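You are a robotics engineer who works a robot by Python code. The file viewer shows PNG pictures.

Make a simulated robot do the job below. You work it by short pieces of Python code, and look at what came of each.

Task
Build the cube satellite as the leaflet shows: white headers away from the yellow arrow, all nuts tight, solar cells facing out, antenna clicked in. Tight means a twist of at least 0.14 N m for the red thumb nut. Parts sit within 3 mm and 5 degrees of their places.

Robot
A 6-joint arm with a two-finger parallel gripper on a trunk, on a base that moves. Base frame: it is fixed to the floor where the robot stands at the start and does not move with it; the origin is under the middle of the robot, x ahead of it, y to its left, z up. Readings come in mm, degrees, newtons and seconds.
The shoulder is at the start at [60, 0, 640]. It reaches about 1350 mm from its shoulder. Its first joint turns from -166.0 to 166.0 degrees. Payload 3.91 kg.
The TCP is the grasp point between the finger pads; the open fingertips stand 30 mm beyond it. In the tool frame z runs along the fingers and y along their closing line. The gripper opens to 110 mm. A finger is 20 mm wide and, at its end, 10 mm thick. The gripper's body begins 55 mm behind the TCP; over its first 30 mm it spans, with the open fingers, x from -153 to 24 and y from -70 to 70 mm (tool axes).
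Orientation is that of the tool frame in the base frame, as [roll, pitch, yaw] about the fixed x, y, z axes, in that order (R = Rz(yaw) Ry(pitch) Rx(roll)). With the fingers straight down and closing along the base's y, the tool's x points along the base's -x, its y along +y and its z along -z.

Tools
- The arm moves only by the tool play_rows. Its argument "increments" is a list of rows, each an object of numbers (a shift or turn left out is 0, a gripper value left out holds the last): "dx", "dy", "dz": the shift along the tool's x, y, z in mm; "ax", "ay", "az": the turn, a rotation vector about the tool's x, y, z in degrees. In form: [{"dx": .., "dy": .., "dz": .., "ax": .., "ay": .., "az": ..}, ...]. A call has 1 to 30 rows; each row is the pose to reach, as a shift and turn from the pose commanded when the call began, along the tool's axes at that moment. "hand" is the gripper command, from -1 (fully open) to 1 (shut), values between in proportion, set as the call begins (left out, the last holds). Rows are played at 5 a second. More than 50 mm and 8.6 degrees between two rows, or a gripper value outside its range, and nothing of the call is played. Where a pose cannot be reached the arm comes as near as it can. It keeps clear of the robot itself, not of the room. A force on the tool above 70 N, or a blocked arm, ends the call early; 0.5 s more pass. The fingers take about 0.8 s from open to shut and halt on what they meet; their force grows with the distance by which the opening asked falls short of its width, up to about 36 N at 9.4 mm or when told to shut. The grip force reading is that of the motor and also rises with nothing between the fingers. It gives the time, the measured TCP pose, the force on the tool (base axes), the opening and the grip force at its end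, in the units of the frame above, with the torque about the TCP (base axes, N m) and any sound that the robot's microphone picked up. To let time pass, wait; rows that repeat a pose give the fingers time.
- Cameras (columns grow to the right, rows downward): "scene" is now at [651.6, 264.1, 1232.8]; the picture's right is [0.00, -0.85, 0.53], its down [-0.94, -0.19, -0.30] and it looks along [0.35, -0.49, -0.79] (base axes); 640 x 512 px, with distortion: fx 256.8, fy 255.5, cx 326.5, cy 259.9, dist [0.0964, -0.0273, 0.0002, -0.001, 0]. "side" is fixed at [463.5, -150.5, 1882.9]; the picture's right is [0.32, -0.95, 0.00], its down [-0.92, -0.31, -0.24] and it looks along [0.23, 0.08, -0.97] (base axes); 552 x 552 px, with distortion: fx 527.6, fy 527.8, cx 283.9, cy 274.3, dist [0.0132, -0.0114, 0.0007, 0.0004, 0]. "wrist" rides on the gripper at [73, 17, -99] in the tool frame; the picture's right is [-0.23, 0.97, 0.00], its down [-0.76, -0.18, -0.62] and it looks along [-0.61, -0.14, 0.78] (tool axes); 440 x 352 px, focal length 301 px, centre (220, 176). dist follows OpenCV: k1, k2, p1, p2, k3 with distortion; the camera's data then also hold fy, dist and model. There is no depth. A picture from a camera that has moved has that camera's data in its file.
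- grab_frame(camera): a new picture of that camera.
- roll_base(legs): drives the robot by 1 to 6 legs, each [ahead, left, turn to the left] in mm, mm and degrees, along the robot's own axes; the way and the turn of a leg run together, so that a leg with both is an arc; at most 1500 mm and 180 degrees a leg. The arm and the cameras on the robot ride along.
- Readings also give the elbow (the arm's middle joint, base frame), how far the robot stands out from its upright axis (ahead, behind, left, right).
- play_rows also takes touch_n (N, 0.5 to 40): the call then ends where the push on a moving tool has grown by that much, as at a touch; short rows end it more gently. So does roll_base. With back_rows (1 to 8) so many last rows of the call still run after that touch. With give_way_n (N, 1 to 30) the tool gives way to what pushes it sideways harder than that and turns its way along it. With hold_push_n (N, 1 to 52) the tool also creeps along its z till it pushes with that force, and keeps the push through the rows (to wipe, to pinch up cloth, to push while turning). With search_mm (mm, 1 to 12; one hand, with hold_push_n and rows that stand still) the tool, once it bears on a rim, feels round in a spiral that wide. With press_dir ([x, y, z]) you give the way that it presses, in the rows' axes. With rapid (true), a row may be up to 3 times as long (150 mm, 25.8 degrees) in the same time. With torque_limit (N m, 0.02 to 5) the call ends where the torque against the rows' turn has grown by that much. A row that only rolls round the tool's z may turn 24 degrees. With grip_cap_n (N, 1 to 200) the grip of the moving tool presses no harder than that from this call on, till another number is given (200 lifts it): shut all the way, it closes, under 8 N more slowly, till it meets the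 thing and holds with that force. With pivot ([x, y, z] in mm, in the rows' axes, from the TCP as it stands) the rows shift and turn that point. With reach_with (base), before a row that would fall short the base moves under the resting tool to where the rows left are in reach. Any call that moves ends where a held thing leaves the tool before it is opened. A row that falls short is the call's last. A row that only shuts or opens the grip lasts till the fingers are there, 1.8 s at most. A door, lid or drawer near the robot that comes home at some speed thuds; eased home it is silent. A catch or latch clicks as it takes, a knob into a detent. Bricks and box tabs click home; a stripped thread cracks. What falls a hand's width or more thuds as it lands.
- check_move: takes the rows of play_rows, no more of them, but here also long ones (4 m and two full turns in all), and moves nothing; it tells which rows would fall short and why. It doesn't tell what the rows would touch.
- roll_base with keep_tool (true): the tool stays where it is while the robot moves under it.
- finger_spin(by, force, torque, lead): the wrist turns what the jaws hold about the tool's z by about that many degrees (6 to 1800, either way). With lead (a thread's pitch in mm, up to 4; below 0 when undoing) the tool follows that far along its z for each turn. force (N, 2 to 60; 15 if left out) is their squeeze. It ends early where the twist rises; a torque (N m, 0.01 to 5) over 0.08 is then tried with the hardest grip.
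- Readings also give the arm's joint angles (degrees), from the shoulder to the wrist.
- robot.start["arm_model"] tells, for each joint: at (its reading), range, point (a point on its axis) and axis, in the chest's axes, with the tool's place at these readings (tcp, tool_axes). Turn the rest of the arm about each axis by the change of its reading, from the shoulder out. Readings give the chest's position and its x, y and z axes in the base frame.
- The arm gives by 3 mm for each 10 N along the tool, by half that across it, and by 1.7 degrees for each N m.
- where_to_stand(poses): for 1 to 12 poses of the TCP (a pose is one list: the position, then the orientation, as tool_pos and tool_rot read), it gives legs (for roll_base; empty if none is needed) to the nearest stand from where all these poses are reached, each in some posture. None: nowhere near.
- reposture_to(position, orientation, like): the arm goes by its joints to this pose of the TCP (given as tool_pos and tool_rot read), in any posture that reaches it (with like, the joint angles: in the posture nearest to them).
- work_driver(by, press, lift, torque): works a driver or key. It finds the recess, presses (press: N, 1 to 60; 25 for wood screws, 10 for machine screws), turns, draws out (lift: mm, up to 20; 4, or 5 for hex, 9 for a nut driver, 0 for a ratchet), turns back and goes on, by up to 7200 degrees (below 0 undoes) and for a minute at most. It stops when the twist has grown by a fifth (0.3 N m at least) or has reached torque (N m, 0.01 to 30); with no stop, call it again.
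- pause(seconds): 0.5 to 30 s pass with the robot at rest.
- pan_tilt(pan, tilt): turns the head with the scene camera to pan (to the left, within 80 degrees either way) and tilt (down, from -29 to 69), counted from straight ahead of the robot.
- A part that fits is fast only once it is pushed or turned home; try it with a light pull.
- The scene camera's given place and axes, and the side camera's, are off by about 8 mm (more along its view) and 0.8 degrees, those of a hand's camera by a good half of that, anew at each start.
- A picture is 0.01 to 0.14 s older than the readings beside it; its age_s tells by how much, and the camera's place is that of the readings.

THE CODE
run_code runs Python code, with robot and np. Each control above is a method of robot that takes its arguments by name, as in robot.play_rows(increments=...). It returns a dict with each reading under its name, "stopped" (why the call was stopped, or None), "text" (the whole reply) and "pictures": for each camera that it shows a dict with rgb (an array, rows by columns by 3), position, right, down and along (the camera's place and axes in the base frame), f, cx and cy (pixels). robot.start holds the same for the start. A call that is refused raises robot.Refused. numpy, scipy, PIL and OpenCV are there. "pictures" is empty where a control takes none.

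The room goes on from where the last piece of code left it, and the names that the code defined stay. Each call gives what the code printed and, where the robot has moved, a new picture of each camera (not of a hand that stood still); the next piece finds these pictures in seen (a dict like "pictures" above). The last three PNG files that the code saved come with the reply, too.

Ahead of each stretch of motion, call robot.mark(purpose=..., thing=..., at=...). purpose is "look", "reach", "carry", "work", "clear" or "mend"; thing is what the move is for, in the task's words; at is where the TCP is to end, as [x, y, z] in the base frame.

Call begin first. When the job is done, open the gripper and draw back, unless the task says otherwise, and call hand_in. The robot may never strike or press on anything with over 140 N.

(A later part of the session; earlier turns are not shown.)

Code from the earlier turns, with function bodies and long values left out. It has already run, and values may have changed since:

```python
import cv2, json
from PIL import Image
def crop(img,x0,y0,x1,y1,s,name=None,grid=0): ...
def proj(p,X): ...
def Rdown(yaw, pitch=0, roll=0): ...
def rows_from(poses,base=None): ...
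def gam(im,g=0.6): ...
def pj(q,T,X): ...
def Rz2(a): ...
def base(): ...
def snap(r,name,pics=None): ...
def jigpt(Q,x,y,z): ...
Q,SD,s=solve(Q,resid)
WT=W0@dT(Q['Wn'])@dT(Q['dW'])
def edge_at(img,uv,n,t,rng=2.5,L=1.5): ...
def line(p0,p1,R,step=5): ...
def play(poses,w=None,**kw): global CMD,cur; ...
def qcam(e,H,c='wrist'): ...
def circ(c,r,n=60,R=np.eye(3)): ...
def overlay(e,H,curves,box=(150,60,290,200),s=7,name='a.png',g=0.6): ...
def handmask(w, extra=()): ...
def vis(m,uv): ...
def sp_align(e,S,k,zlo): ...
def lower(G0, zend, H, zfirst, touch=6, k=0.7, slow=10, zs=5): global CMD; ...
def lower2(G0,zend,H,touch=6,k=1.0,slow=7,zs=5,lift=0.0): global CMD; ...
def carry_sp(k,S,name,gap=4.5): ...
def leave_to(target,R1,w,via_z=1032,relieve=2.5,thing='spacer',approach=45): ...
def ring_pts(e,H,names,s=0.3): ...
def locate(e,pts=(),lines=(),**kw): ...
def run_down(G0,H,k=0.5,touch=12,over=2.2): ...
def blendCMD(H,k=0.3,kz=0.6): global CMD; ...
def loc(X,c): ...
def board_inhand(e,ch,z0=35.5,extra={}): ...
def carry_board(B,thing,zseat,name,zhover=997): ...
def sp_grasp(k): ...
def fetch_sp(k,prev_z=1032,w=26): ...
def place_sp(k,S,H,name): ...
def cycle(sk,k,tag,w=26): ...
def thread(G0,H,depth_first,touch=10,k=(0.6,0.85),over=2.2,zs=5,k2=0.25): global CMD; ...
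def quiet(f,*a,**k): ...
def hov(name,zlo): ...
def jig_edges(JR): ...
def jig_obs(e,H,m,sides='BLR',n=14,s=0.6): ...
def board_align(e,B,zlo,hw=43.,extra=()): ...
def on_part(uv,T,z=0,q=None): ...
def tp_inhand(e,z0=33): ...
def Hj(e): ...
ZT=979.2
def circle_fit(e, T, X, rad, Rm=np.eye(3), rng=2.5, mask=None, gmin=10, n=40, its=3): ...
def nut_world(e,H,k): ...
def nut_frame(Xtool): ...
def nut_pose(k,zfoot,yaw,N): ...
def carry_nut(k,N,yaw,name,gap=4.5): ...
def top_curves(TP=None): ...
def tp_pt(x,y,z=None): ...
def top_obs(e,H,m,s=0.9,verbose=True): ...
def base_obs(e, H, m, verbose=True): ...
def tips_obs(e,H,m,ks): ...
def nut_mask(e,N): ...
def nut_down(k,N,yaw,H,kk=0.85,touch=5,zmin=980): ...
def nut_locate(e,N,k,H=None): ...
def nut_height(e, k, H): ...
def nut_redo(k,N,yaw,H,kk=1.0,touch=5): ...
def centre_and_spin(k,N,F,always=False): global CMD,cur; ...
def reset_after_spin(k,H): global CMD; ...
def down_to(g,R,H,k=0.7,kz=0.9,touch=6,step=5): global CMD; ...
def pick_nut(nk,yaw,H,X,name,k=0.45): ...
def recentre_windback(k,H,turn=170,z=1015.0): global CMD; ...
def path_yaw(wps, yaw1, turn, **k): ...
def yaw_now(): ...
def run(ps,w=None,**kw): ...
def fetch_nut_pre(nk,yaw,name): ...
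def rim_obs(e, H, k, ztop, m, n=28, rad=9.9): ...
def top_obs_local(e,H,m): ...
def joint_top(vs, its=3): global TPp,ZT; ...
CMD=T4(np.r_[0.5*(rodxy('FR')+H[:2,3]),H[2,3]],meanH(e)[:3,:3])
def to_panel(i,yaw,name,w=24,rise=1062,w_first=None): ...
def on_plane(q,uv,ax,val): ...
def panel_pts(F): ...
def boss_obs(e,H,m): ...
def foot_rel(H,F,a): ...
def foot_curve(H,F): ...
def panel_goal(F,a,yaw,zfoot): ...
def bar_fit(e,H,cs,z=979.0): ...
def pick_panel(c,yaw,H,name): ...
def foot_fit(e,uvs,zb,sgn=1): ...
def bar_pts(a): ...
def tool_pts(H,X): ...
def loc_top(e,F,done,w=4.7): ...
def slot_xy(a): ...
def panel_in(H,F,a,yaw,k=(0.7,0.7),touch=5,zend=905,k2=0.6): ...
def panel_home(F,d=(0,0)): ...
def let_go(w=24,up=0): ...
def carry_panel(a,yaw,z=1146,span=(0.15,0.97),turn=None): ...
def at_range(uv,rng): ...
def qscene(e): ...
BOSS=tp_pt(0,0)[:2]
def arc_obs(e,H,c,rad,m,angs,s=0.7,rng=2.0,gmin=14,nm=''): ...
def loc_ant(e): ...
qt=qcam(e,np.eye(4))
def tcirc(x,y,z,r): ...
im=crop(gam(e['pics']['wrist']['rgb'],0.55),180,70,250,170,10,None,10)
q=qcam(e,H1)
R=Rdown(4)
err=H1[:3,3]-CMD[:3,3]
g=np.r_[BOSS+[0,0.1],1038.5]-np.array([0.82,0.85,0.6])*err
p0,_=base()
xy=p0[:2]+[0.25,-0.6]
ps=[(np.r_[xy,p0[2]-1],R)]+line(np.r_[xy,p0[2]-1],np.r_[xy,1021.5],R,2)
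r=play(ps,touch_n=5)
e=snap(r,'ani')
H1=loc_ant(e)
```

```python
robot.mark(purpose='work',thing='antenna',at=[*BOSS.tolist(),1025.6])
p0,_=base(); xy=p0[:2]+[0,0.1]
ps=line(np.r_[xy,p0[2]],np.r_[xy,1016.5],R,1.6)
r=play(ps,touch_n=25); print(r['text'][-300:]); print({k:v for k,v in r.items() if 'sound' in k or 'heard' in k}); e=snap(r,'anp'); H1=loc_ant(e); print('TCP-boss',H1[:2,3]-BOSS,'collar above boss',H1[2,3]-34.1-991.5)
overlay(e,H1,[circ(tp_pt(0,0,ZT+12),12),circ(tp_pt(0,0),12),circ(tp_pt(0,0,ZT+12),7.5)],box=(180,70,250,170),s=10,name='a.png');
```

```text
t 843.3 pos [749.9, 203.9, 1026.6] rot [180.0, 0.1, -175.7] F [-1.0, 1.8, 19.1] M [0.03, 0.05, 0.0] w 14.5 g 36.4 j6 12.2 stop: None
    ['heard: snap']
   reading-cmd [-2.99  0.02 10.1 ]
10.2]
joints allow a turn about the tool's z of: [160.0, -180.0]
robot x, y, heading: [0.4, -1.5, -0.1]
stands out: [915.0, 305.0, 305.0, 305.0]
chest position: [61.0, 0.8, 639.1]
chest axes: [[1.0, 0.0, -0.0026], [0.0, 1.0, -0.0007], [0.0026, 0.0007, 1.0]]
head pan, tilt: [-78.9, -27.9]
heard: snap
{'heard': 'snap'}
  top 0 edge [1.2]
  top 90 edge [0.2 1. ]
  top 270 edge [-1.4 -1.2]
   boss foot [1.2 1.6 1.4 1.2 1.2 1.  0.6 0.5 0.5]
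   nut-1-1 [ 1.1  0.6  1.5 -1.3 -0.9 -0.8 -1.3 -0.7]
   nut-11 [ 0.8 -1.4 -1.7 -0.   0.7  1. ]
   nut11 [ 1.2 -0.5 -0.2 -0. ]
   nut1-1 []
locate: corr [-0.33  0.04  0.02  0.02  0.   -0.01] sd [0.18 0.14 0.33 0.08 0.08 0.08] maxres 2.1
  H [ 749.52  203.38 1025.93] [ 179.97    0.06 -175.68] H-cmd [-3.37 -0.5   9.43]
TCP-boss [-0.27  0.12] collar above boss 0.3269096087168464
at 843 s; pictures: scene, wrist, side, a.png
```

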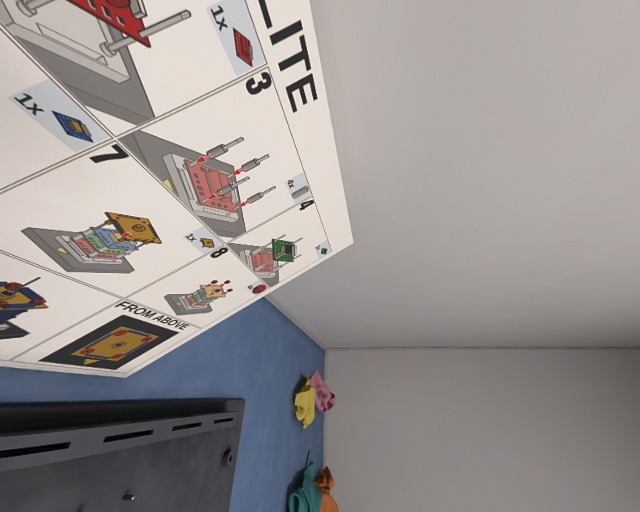

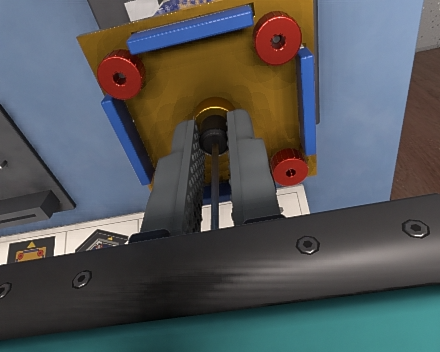

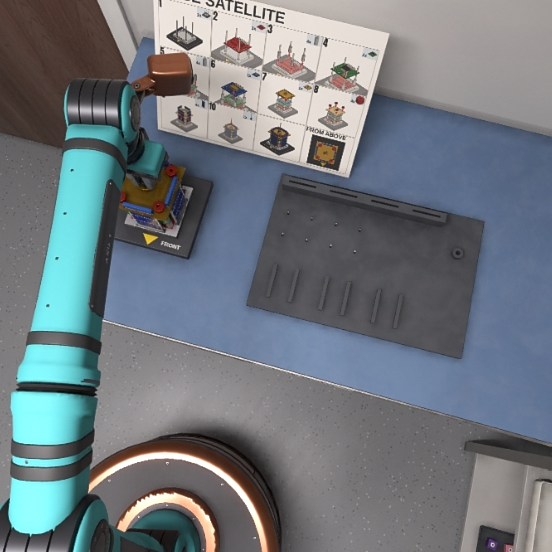

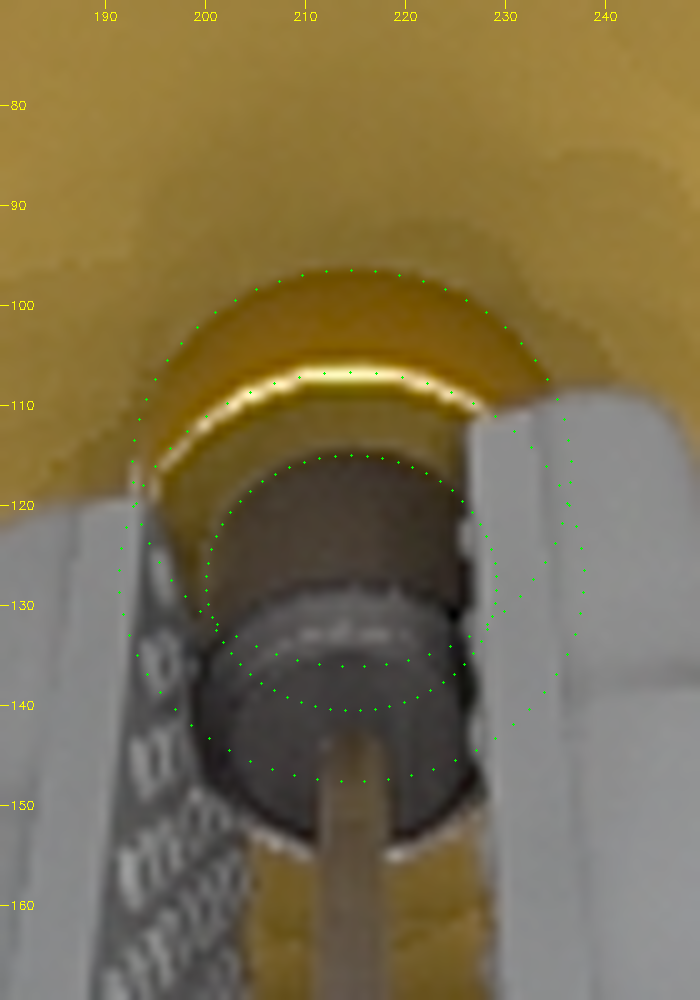

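```python
p0,_=base()
ps=line(p0,np.r_[p0[:2],1025.3],R,2.5); ps+=[ps[-1]]
r=play(ps); print(r.get('heard'))
```

```text
t 844.4 pos [750.0, 203.9, 1026.6] rot [180.0, -0.1, -175.7] F [-6.0, 4.7, 1.6] M [0.12, 0.03, 0.01] w 14.5 g 36.7 j6 12.1 stop: None
   reading-cmd [-2.89  0.02  1.3 ]
None
at 844 s; pictures: scene, wrist, side
```

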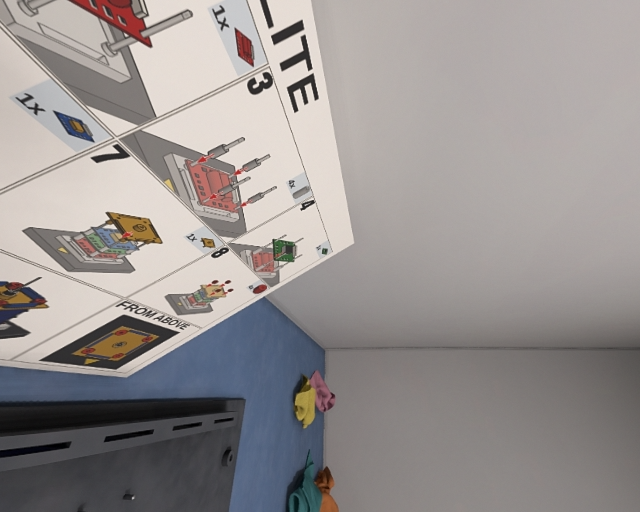

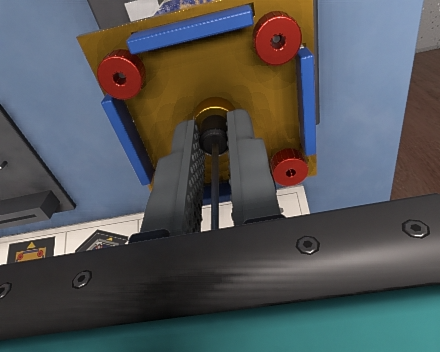

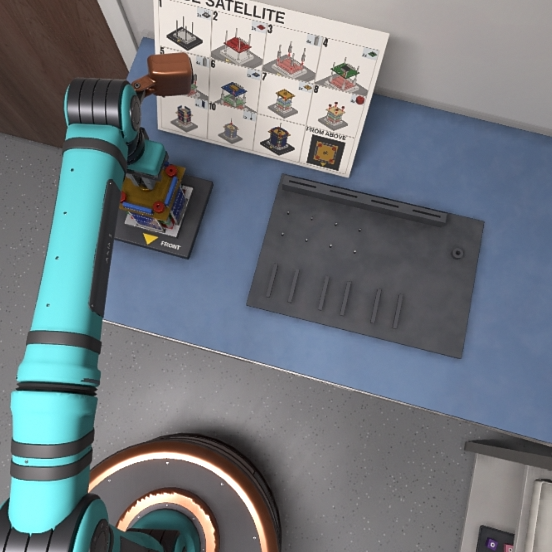

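```python
p0,_=base(); g=p0+[-1.0,0.7,2.4]
r=play([(p0+(g-p0)*0.5,R),(g,R),(g,R),(g,R)]); print(r.get('heard'))
e=snap(r,'anpull'); H1=loc_ant(e); print('collar above boss',H1[2,3]-34.1-991.5)
overlay(e,H1,[circ(tp_pt(0,0,ZT+12),12),circ(tp_pt(0,0),12),circ(tp_pt(0,0,ZT+12),7.5)],box=(180,70,250,170),s=10,name='a.png');
```

```text
t 845.3 pos [750.0, 203.9, 1026.6] rot [180.0, -0.1, -175.7] F [-2.8, 1.5, -4.3] M [0.03, 0.0, 0.03] w 14.5 g 36.0 j6 12.2 stop: None
    ['mean force: [-2.53, 1.68, -3.19]']
   reading-cmd [-1.89 -0.68 -1.1 ]
None
  top 0 edge [1.9]
  top 90 edge [0.5 1.5]
  top 270 edge [-1.5 -1.5]
   boss foot [ 0.8  0.9  0.8  0.4  0.3  0.  -0.4 -0.4 -0.5  1.1]
   nut-1-1 [ 0.3  0.5  1.5 -0.6 -0.2  0.2  0.2 -1.6]
   nut-11 [-1.9 -1.3 -1.  -0.7  0.9  1.3  1.4]
   nut11 [-0.1  0.3  0.6  0.5]
   nut1-1 []
locate: corr [-0.13 -0.1   0.29  0.    0.01  0.01] sd [0.19 0.14 0.33 0.08 0.08 0.07] maxres 2.1
  H [ 749.84  203.44 1025.96] [-179.99   -0.12 -175.71] H-cmd [-2.05 -1.14 -1.74]
collar above boss 0.3573576243278467
at 845 s; pictures: scene, wrist, side, a.png
```

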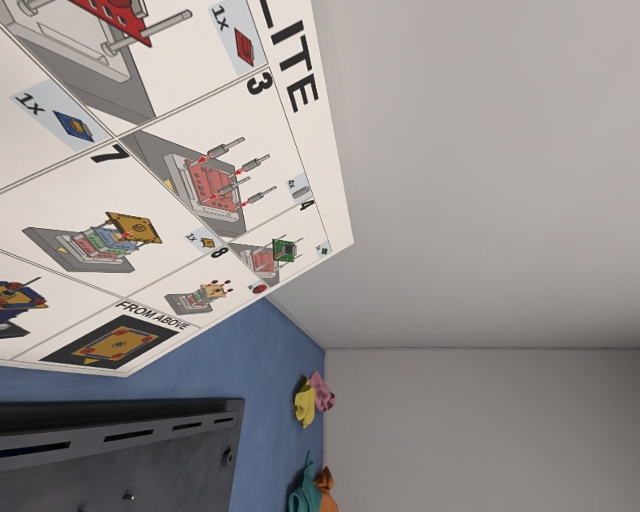

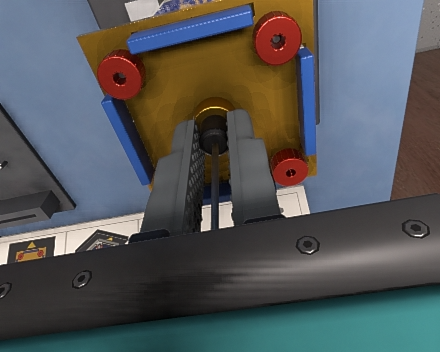

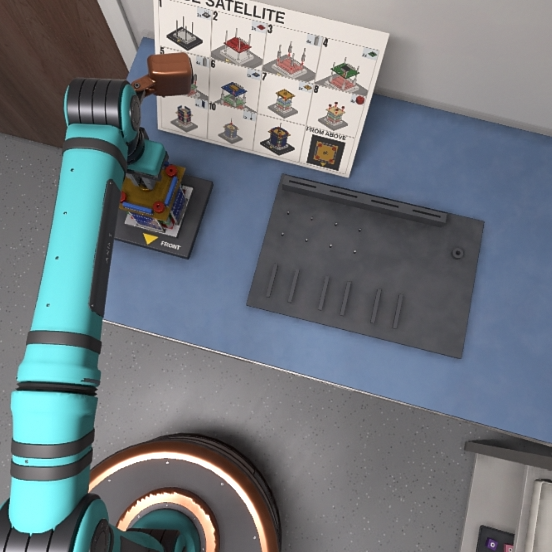

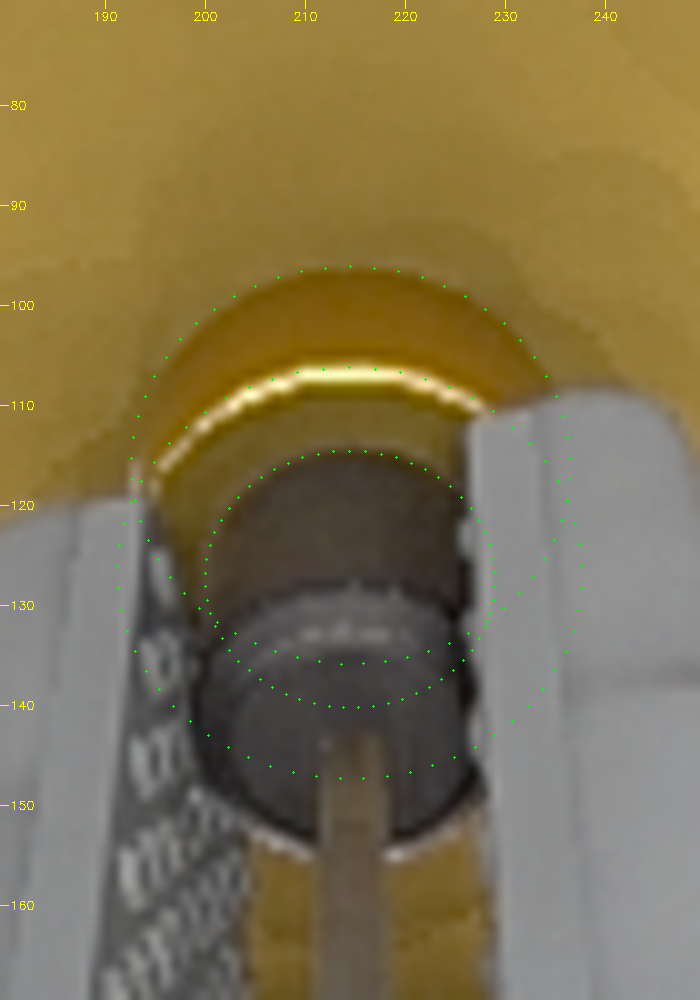

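```python
end=np.array([640,285,1140.])
robot.mark(purpose='clear',thing='antenna',at=end.tolist())
p0,_=base()
r=play([(p0+[-0.4,0.3,-1.2],R)],w=40)
p0,_=base()
ps=path_yaw([np.r_[p0[:2],1140],end],4,0,blend=25,step=36)
print([p.round(0).tolist() for p,_ in ps])
c_=robot.check_move(increments=rows_from(ps,base())); assert 'every row is in reach' in c_['text']
r=run(ps); print(r.get('heard')); e=snap(r,'end')
crop(gam(e['pics']['wrist']['rgb'],0.75),20,30,240,250,4.5,'a.png',20)
crop(gam(e['pics']['side']['rgb'],0.8),95,135,225,270,7.5,'b.png',20);
```

```text
t 846.2 pos [748.7, 204.4, 1027.4] rot [-179.9, 0.1, -175.7] F [0.0, 0.0, -0.1] M [0.02, -0.02, 0.03] w 40.4 g 0.0 j6 12.3 stop: None
   reading-cmd [-2.79 -0.48  0.9 ]
[[751.0, 205.0, 1040.0], [751.0, 205.0, 1067.0], [751.0, 205.0, 1100.0], [747.0, 208.0, 1133.0], [722.0, 226.0, 1140.0], [694.0, 246.0, 1140.0], [667.0, 265.0, 1140.0], [649.0, 278.0, 1140.0], [640.0, 285.0, 1140.0]]
t 848.5 pos [637.3, 283.2, 1141.1] rot [-179.8, 0.2, -175.8] F [0.7, 0.4, -0.2] M [0.01, -0.01, -0.01] w 40.4 g 0.0 j6 22.1 stop: None
   reading-cmd [-2.7 -1.8  1.1]
None
at 849 s; pictures: scene, wrist, side, a.png, b.png
```

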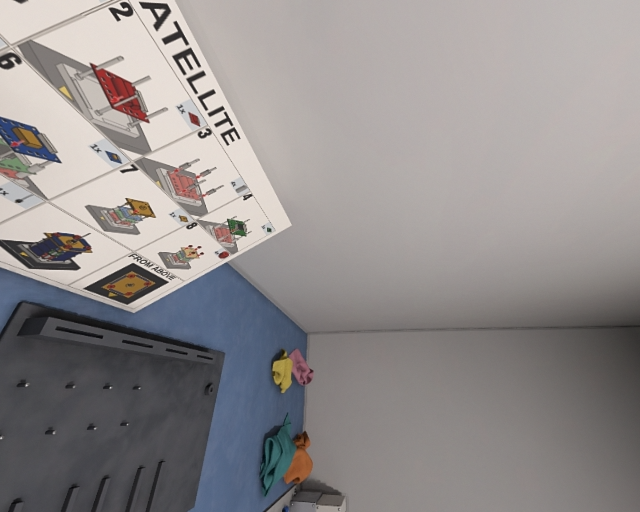

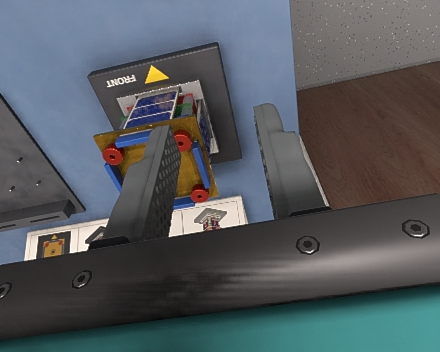

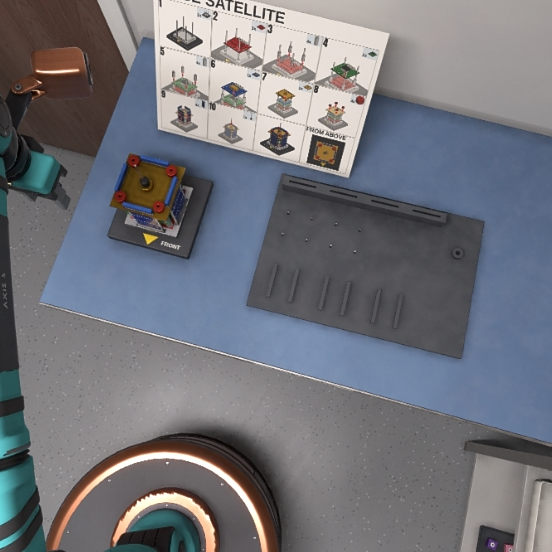

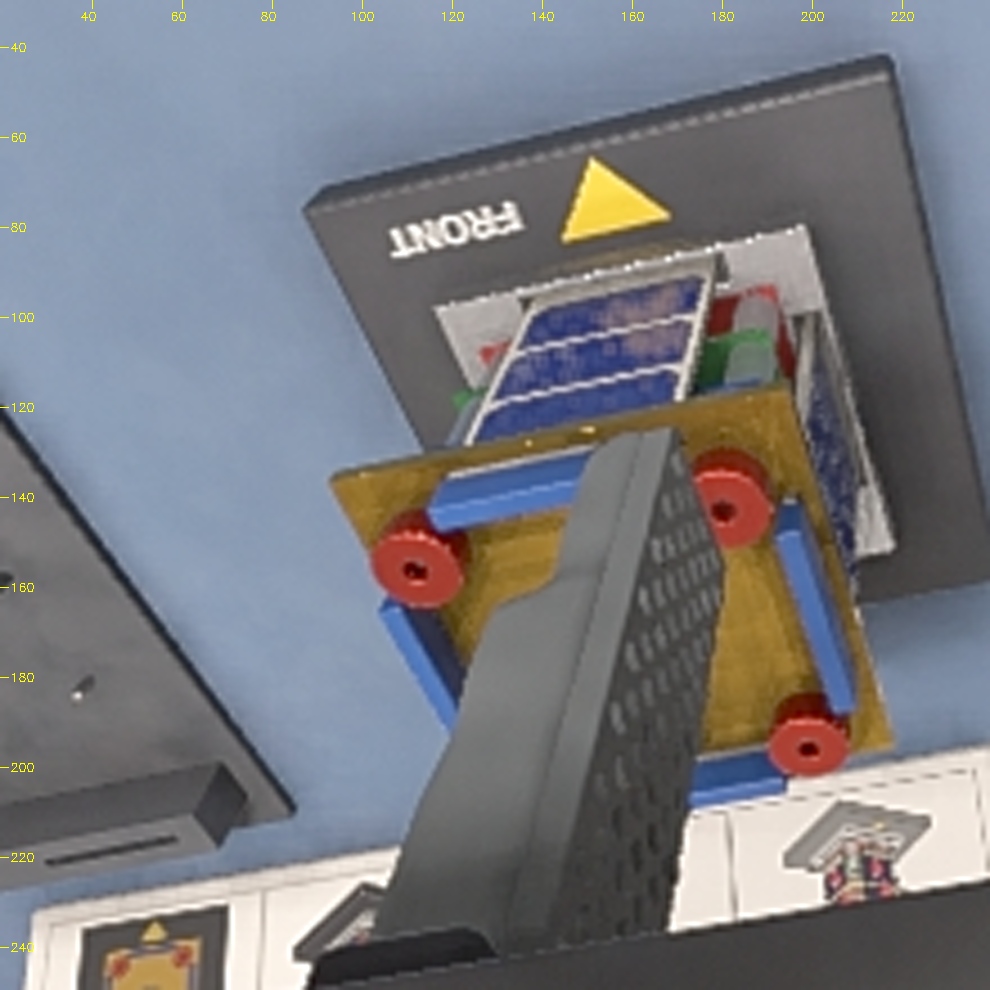

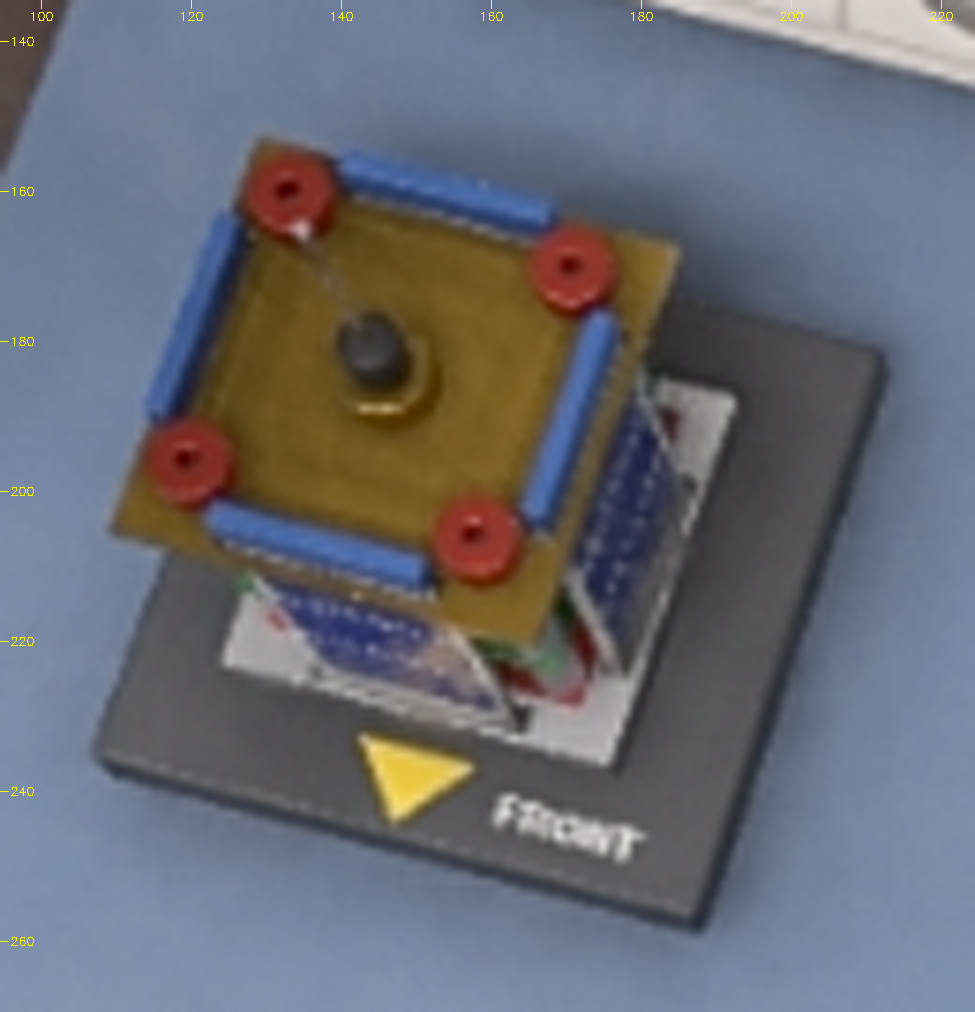

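```python
a=robot.start['pictures']['side']['rgb']; b=e['pics']['side']['rgb']
Image.fromarray(np.hstack([a,b])).resize((1656,828),Image.BICUBIC).save('a.png')
for nm,(x0,y0,x1,y1) in dict(leaflet=(250,20,380,170),tray=(400,300,480,365),jig=(135,228,200,262)).items():
    g=lambda im: im[y0:y1,x0:x1].astype(np.float32).mean(2)
    print(nm,cv2.phaseCorrelate(g(a),g(b)))
```

```text
leaflet ((0.49872835380395486, -0.030897454302007077), 0.9719388102307732)
tray ((-0.5655933220465101, 0.3227991905847034), 0.26418441815508736)
jig ((-0.11998216611174684, -0.11148189879439485), 0.9660141291441741)
at 849 s; pictures: a.png
```

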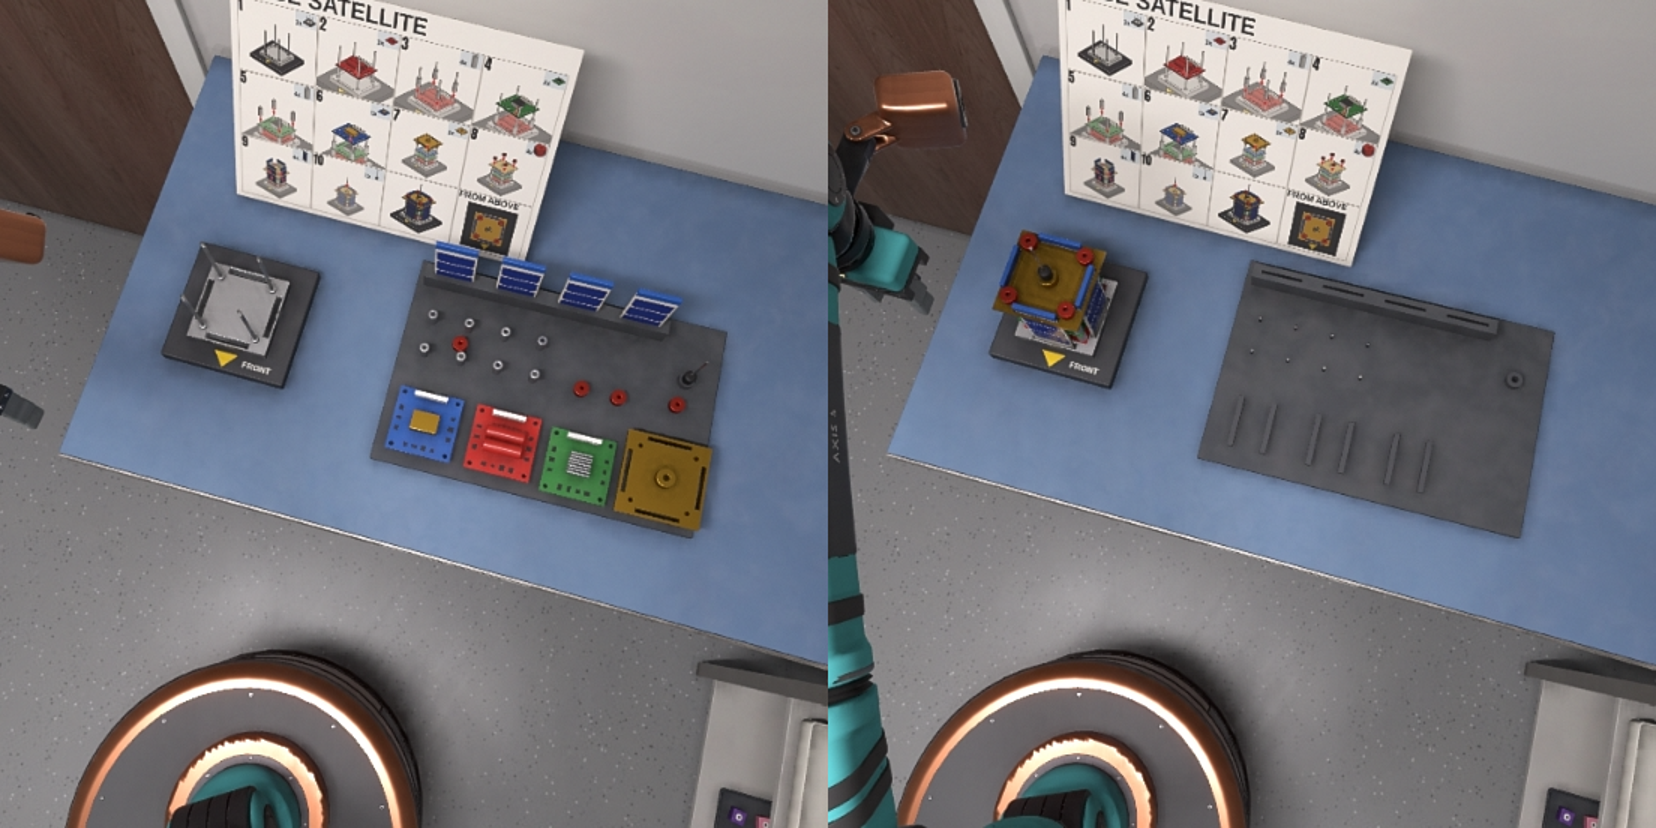

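Request:
hand_in()

```text
Handed in.
```

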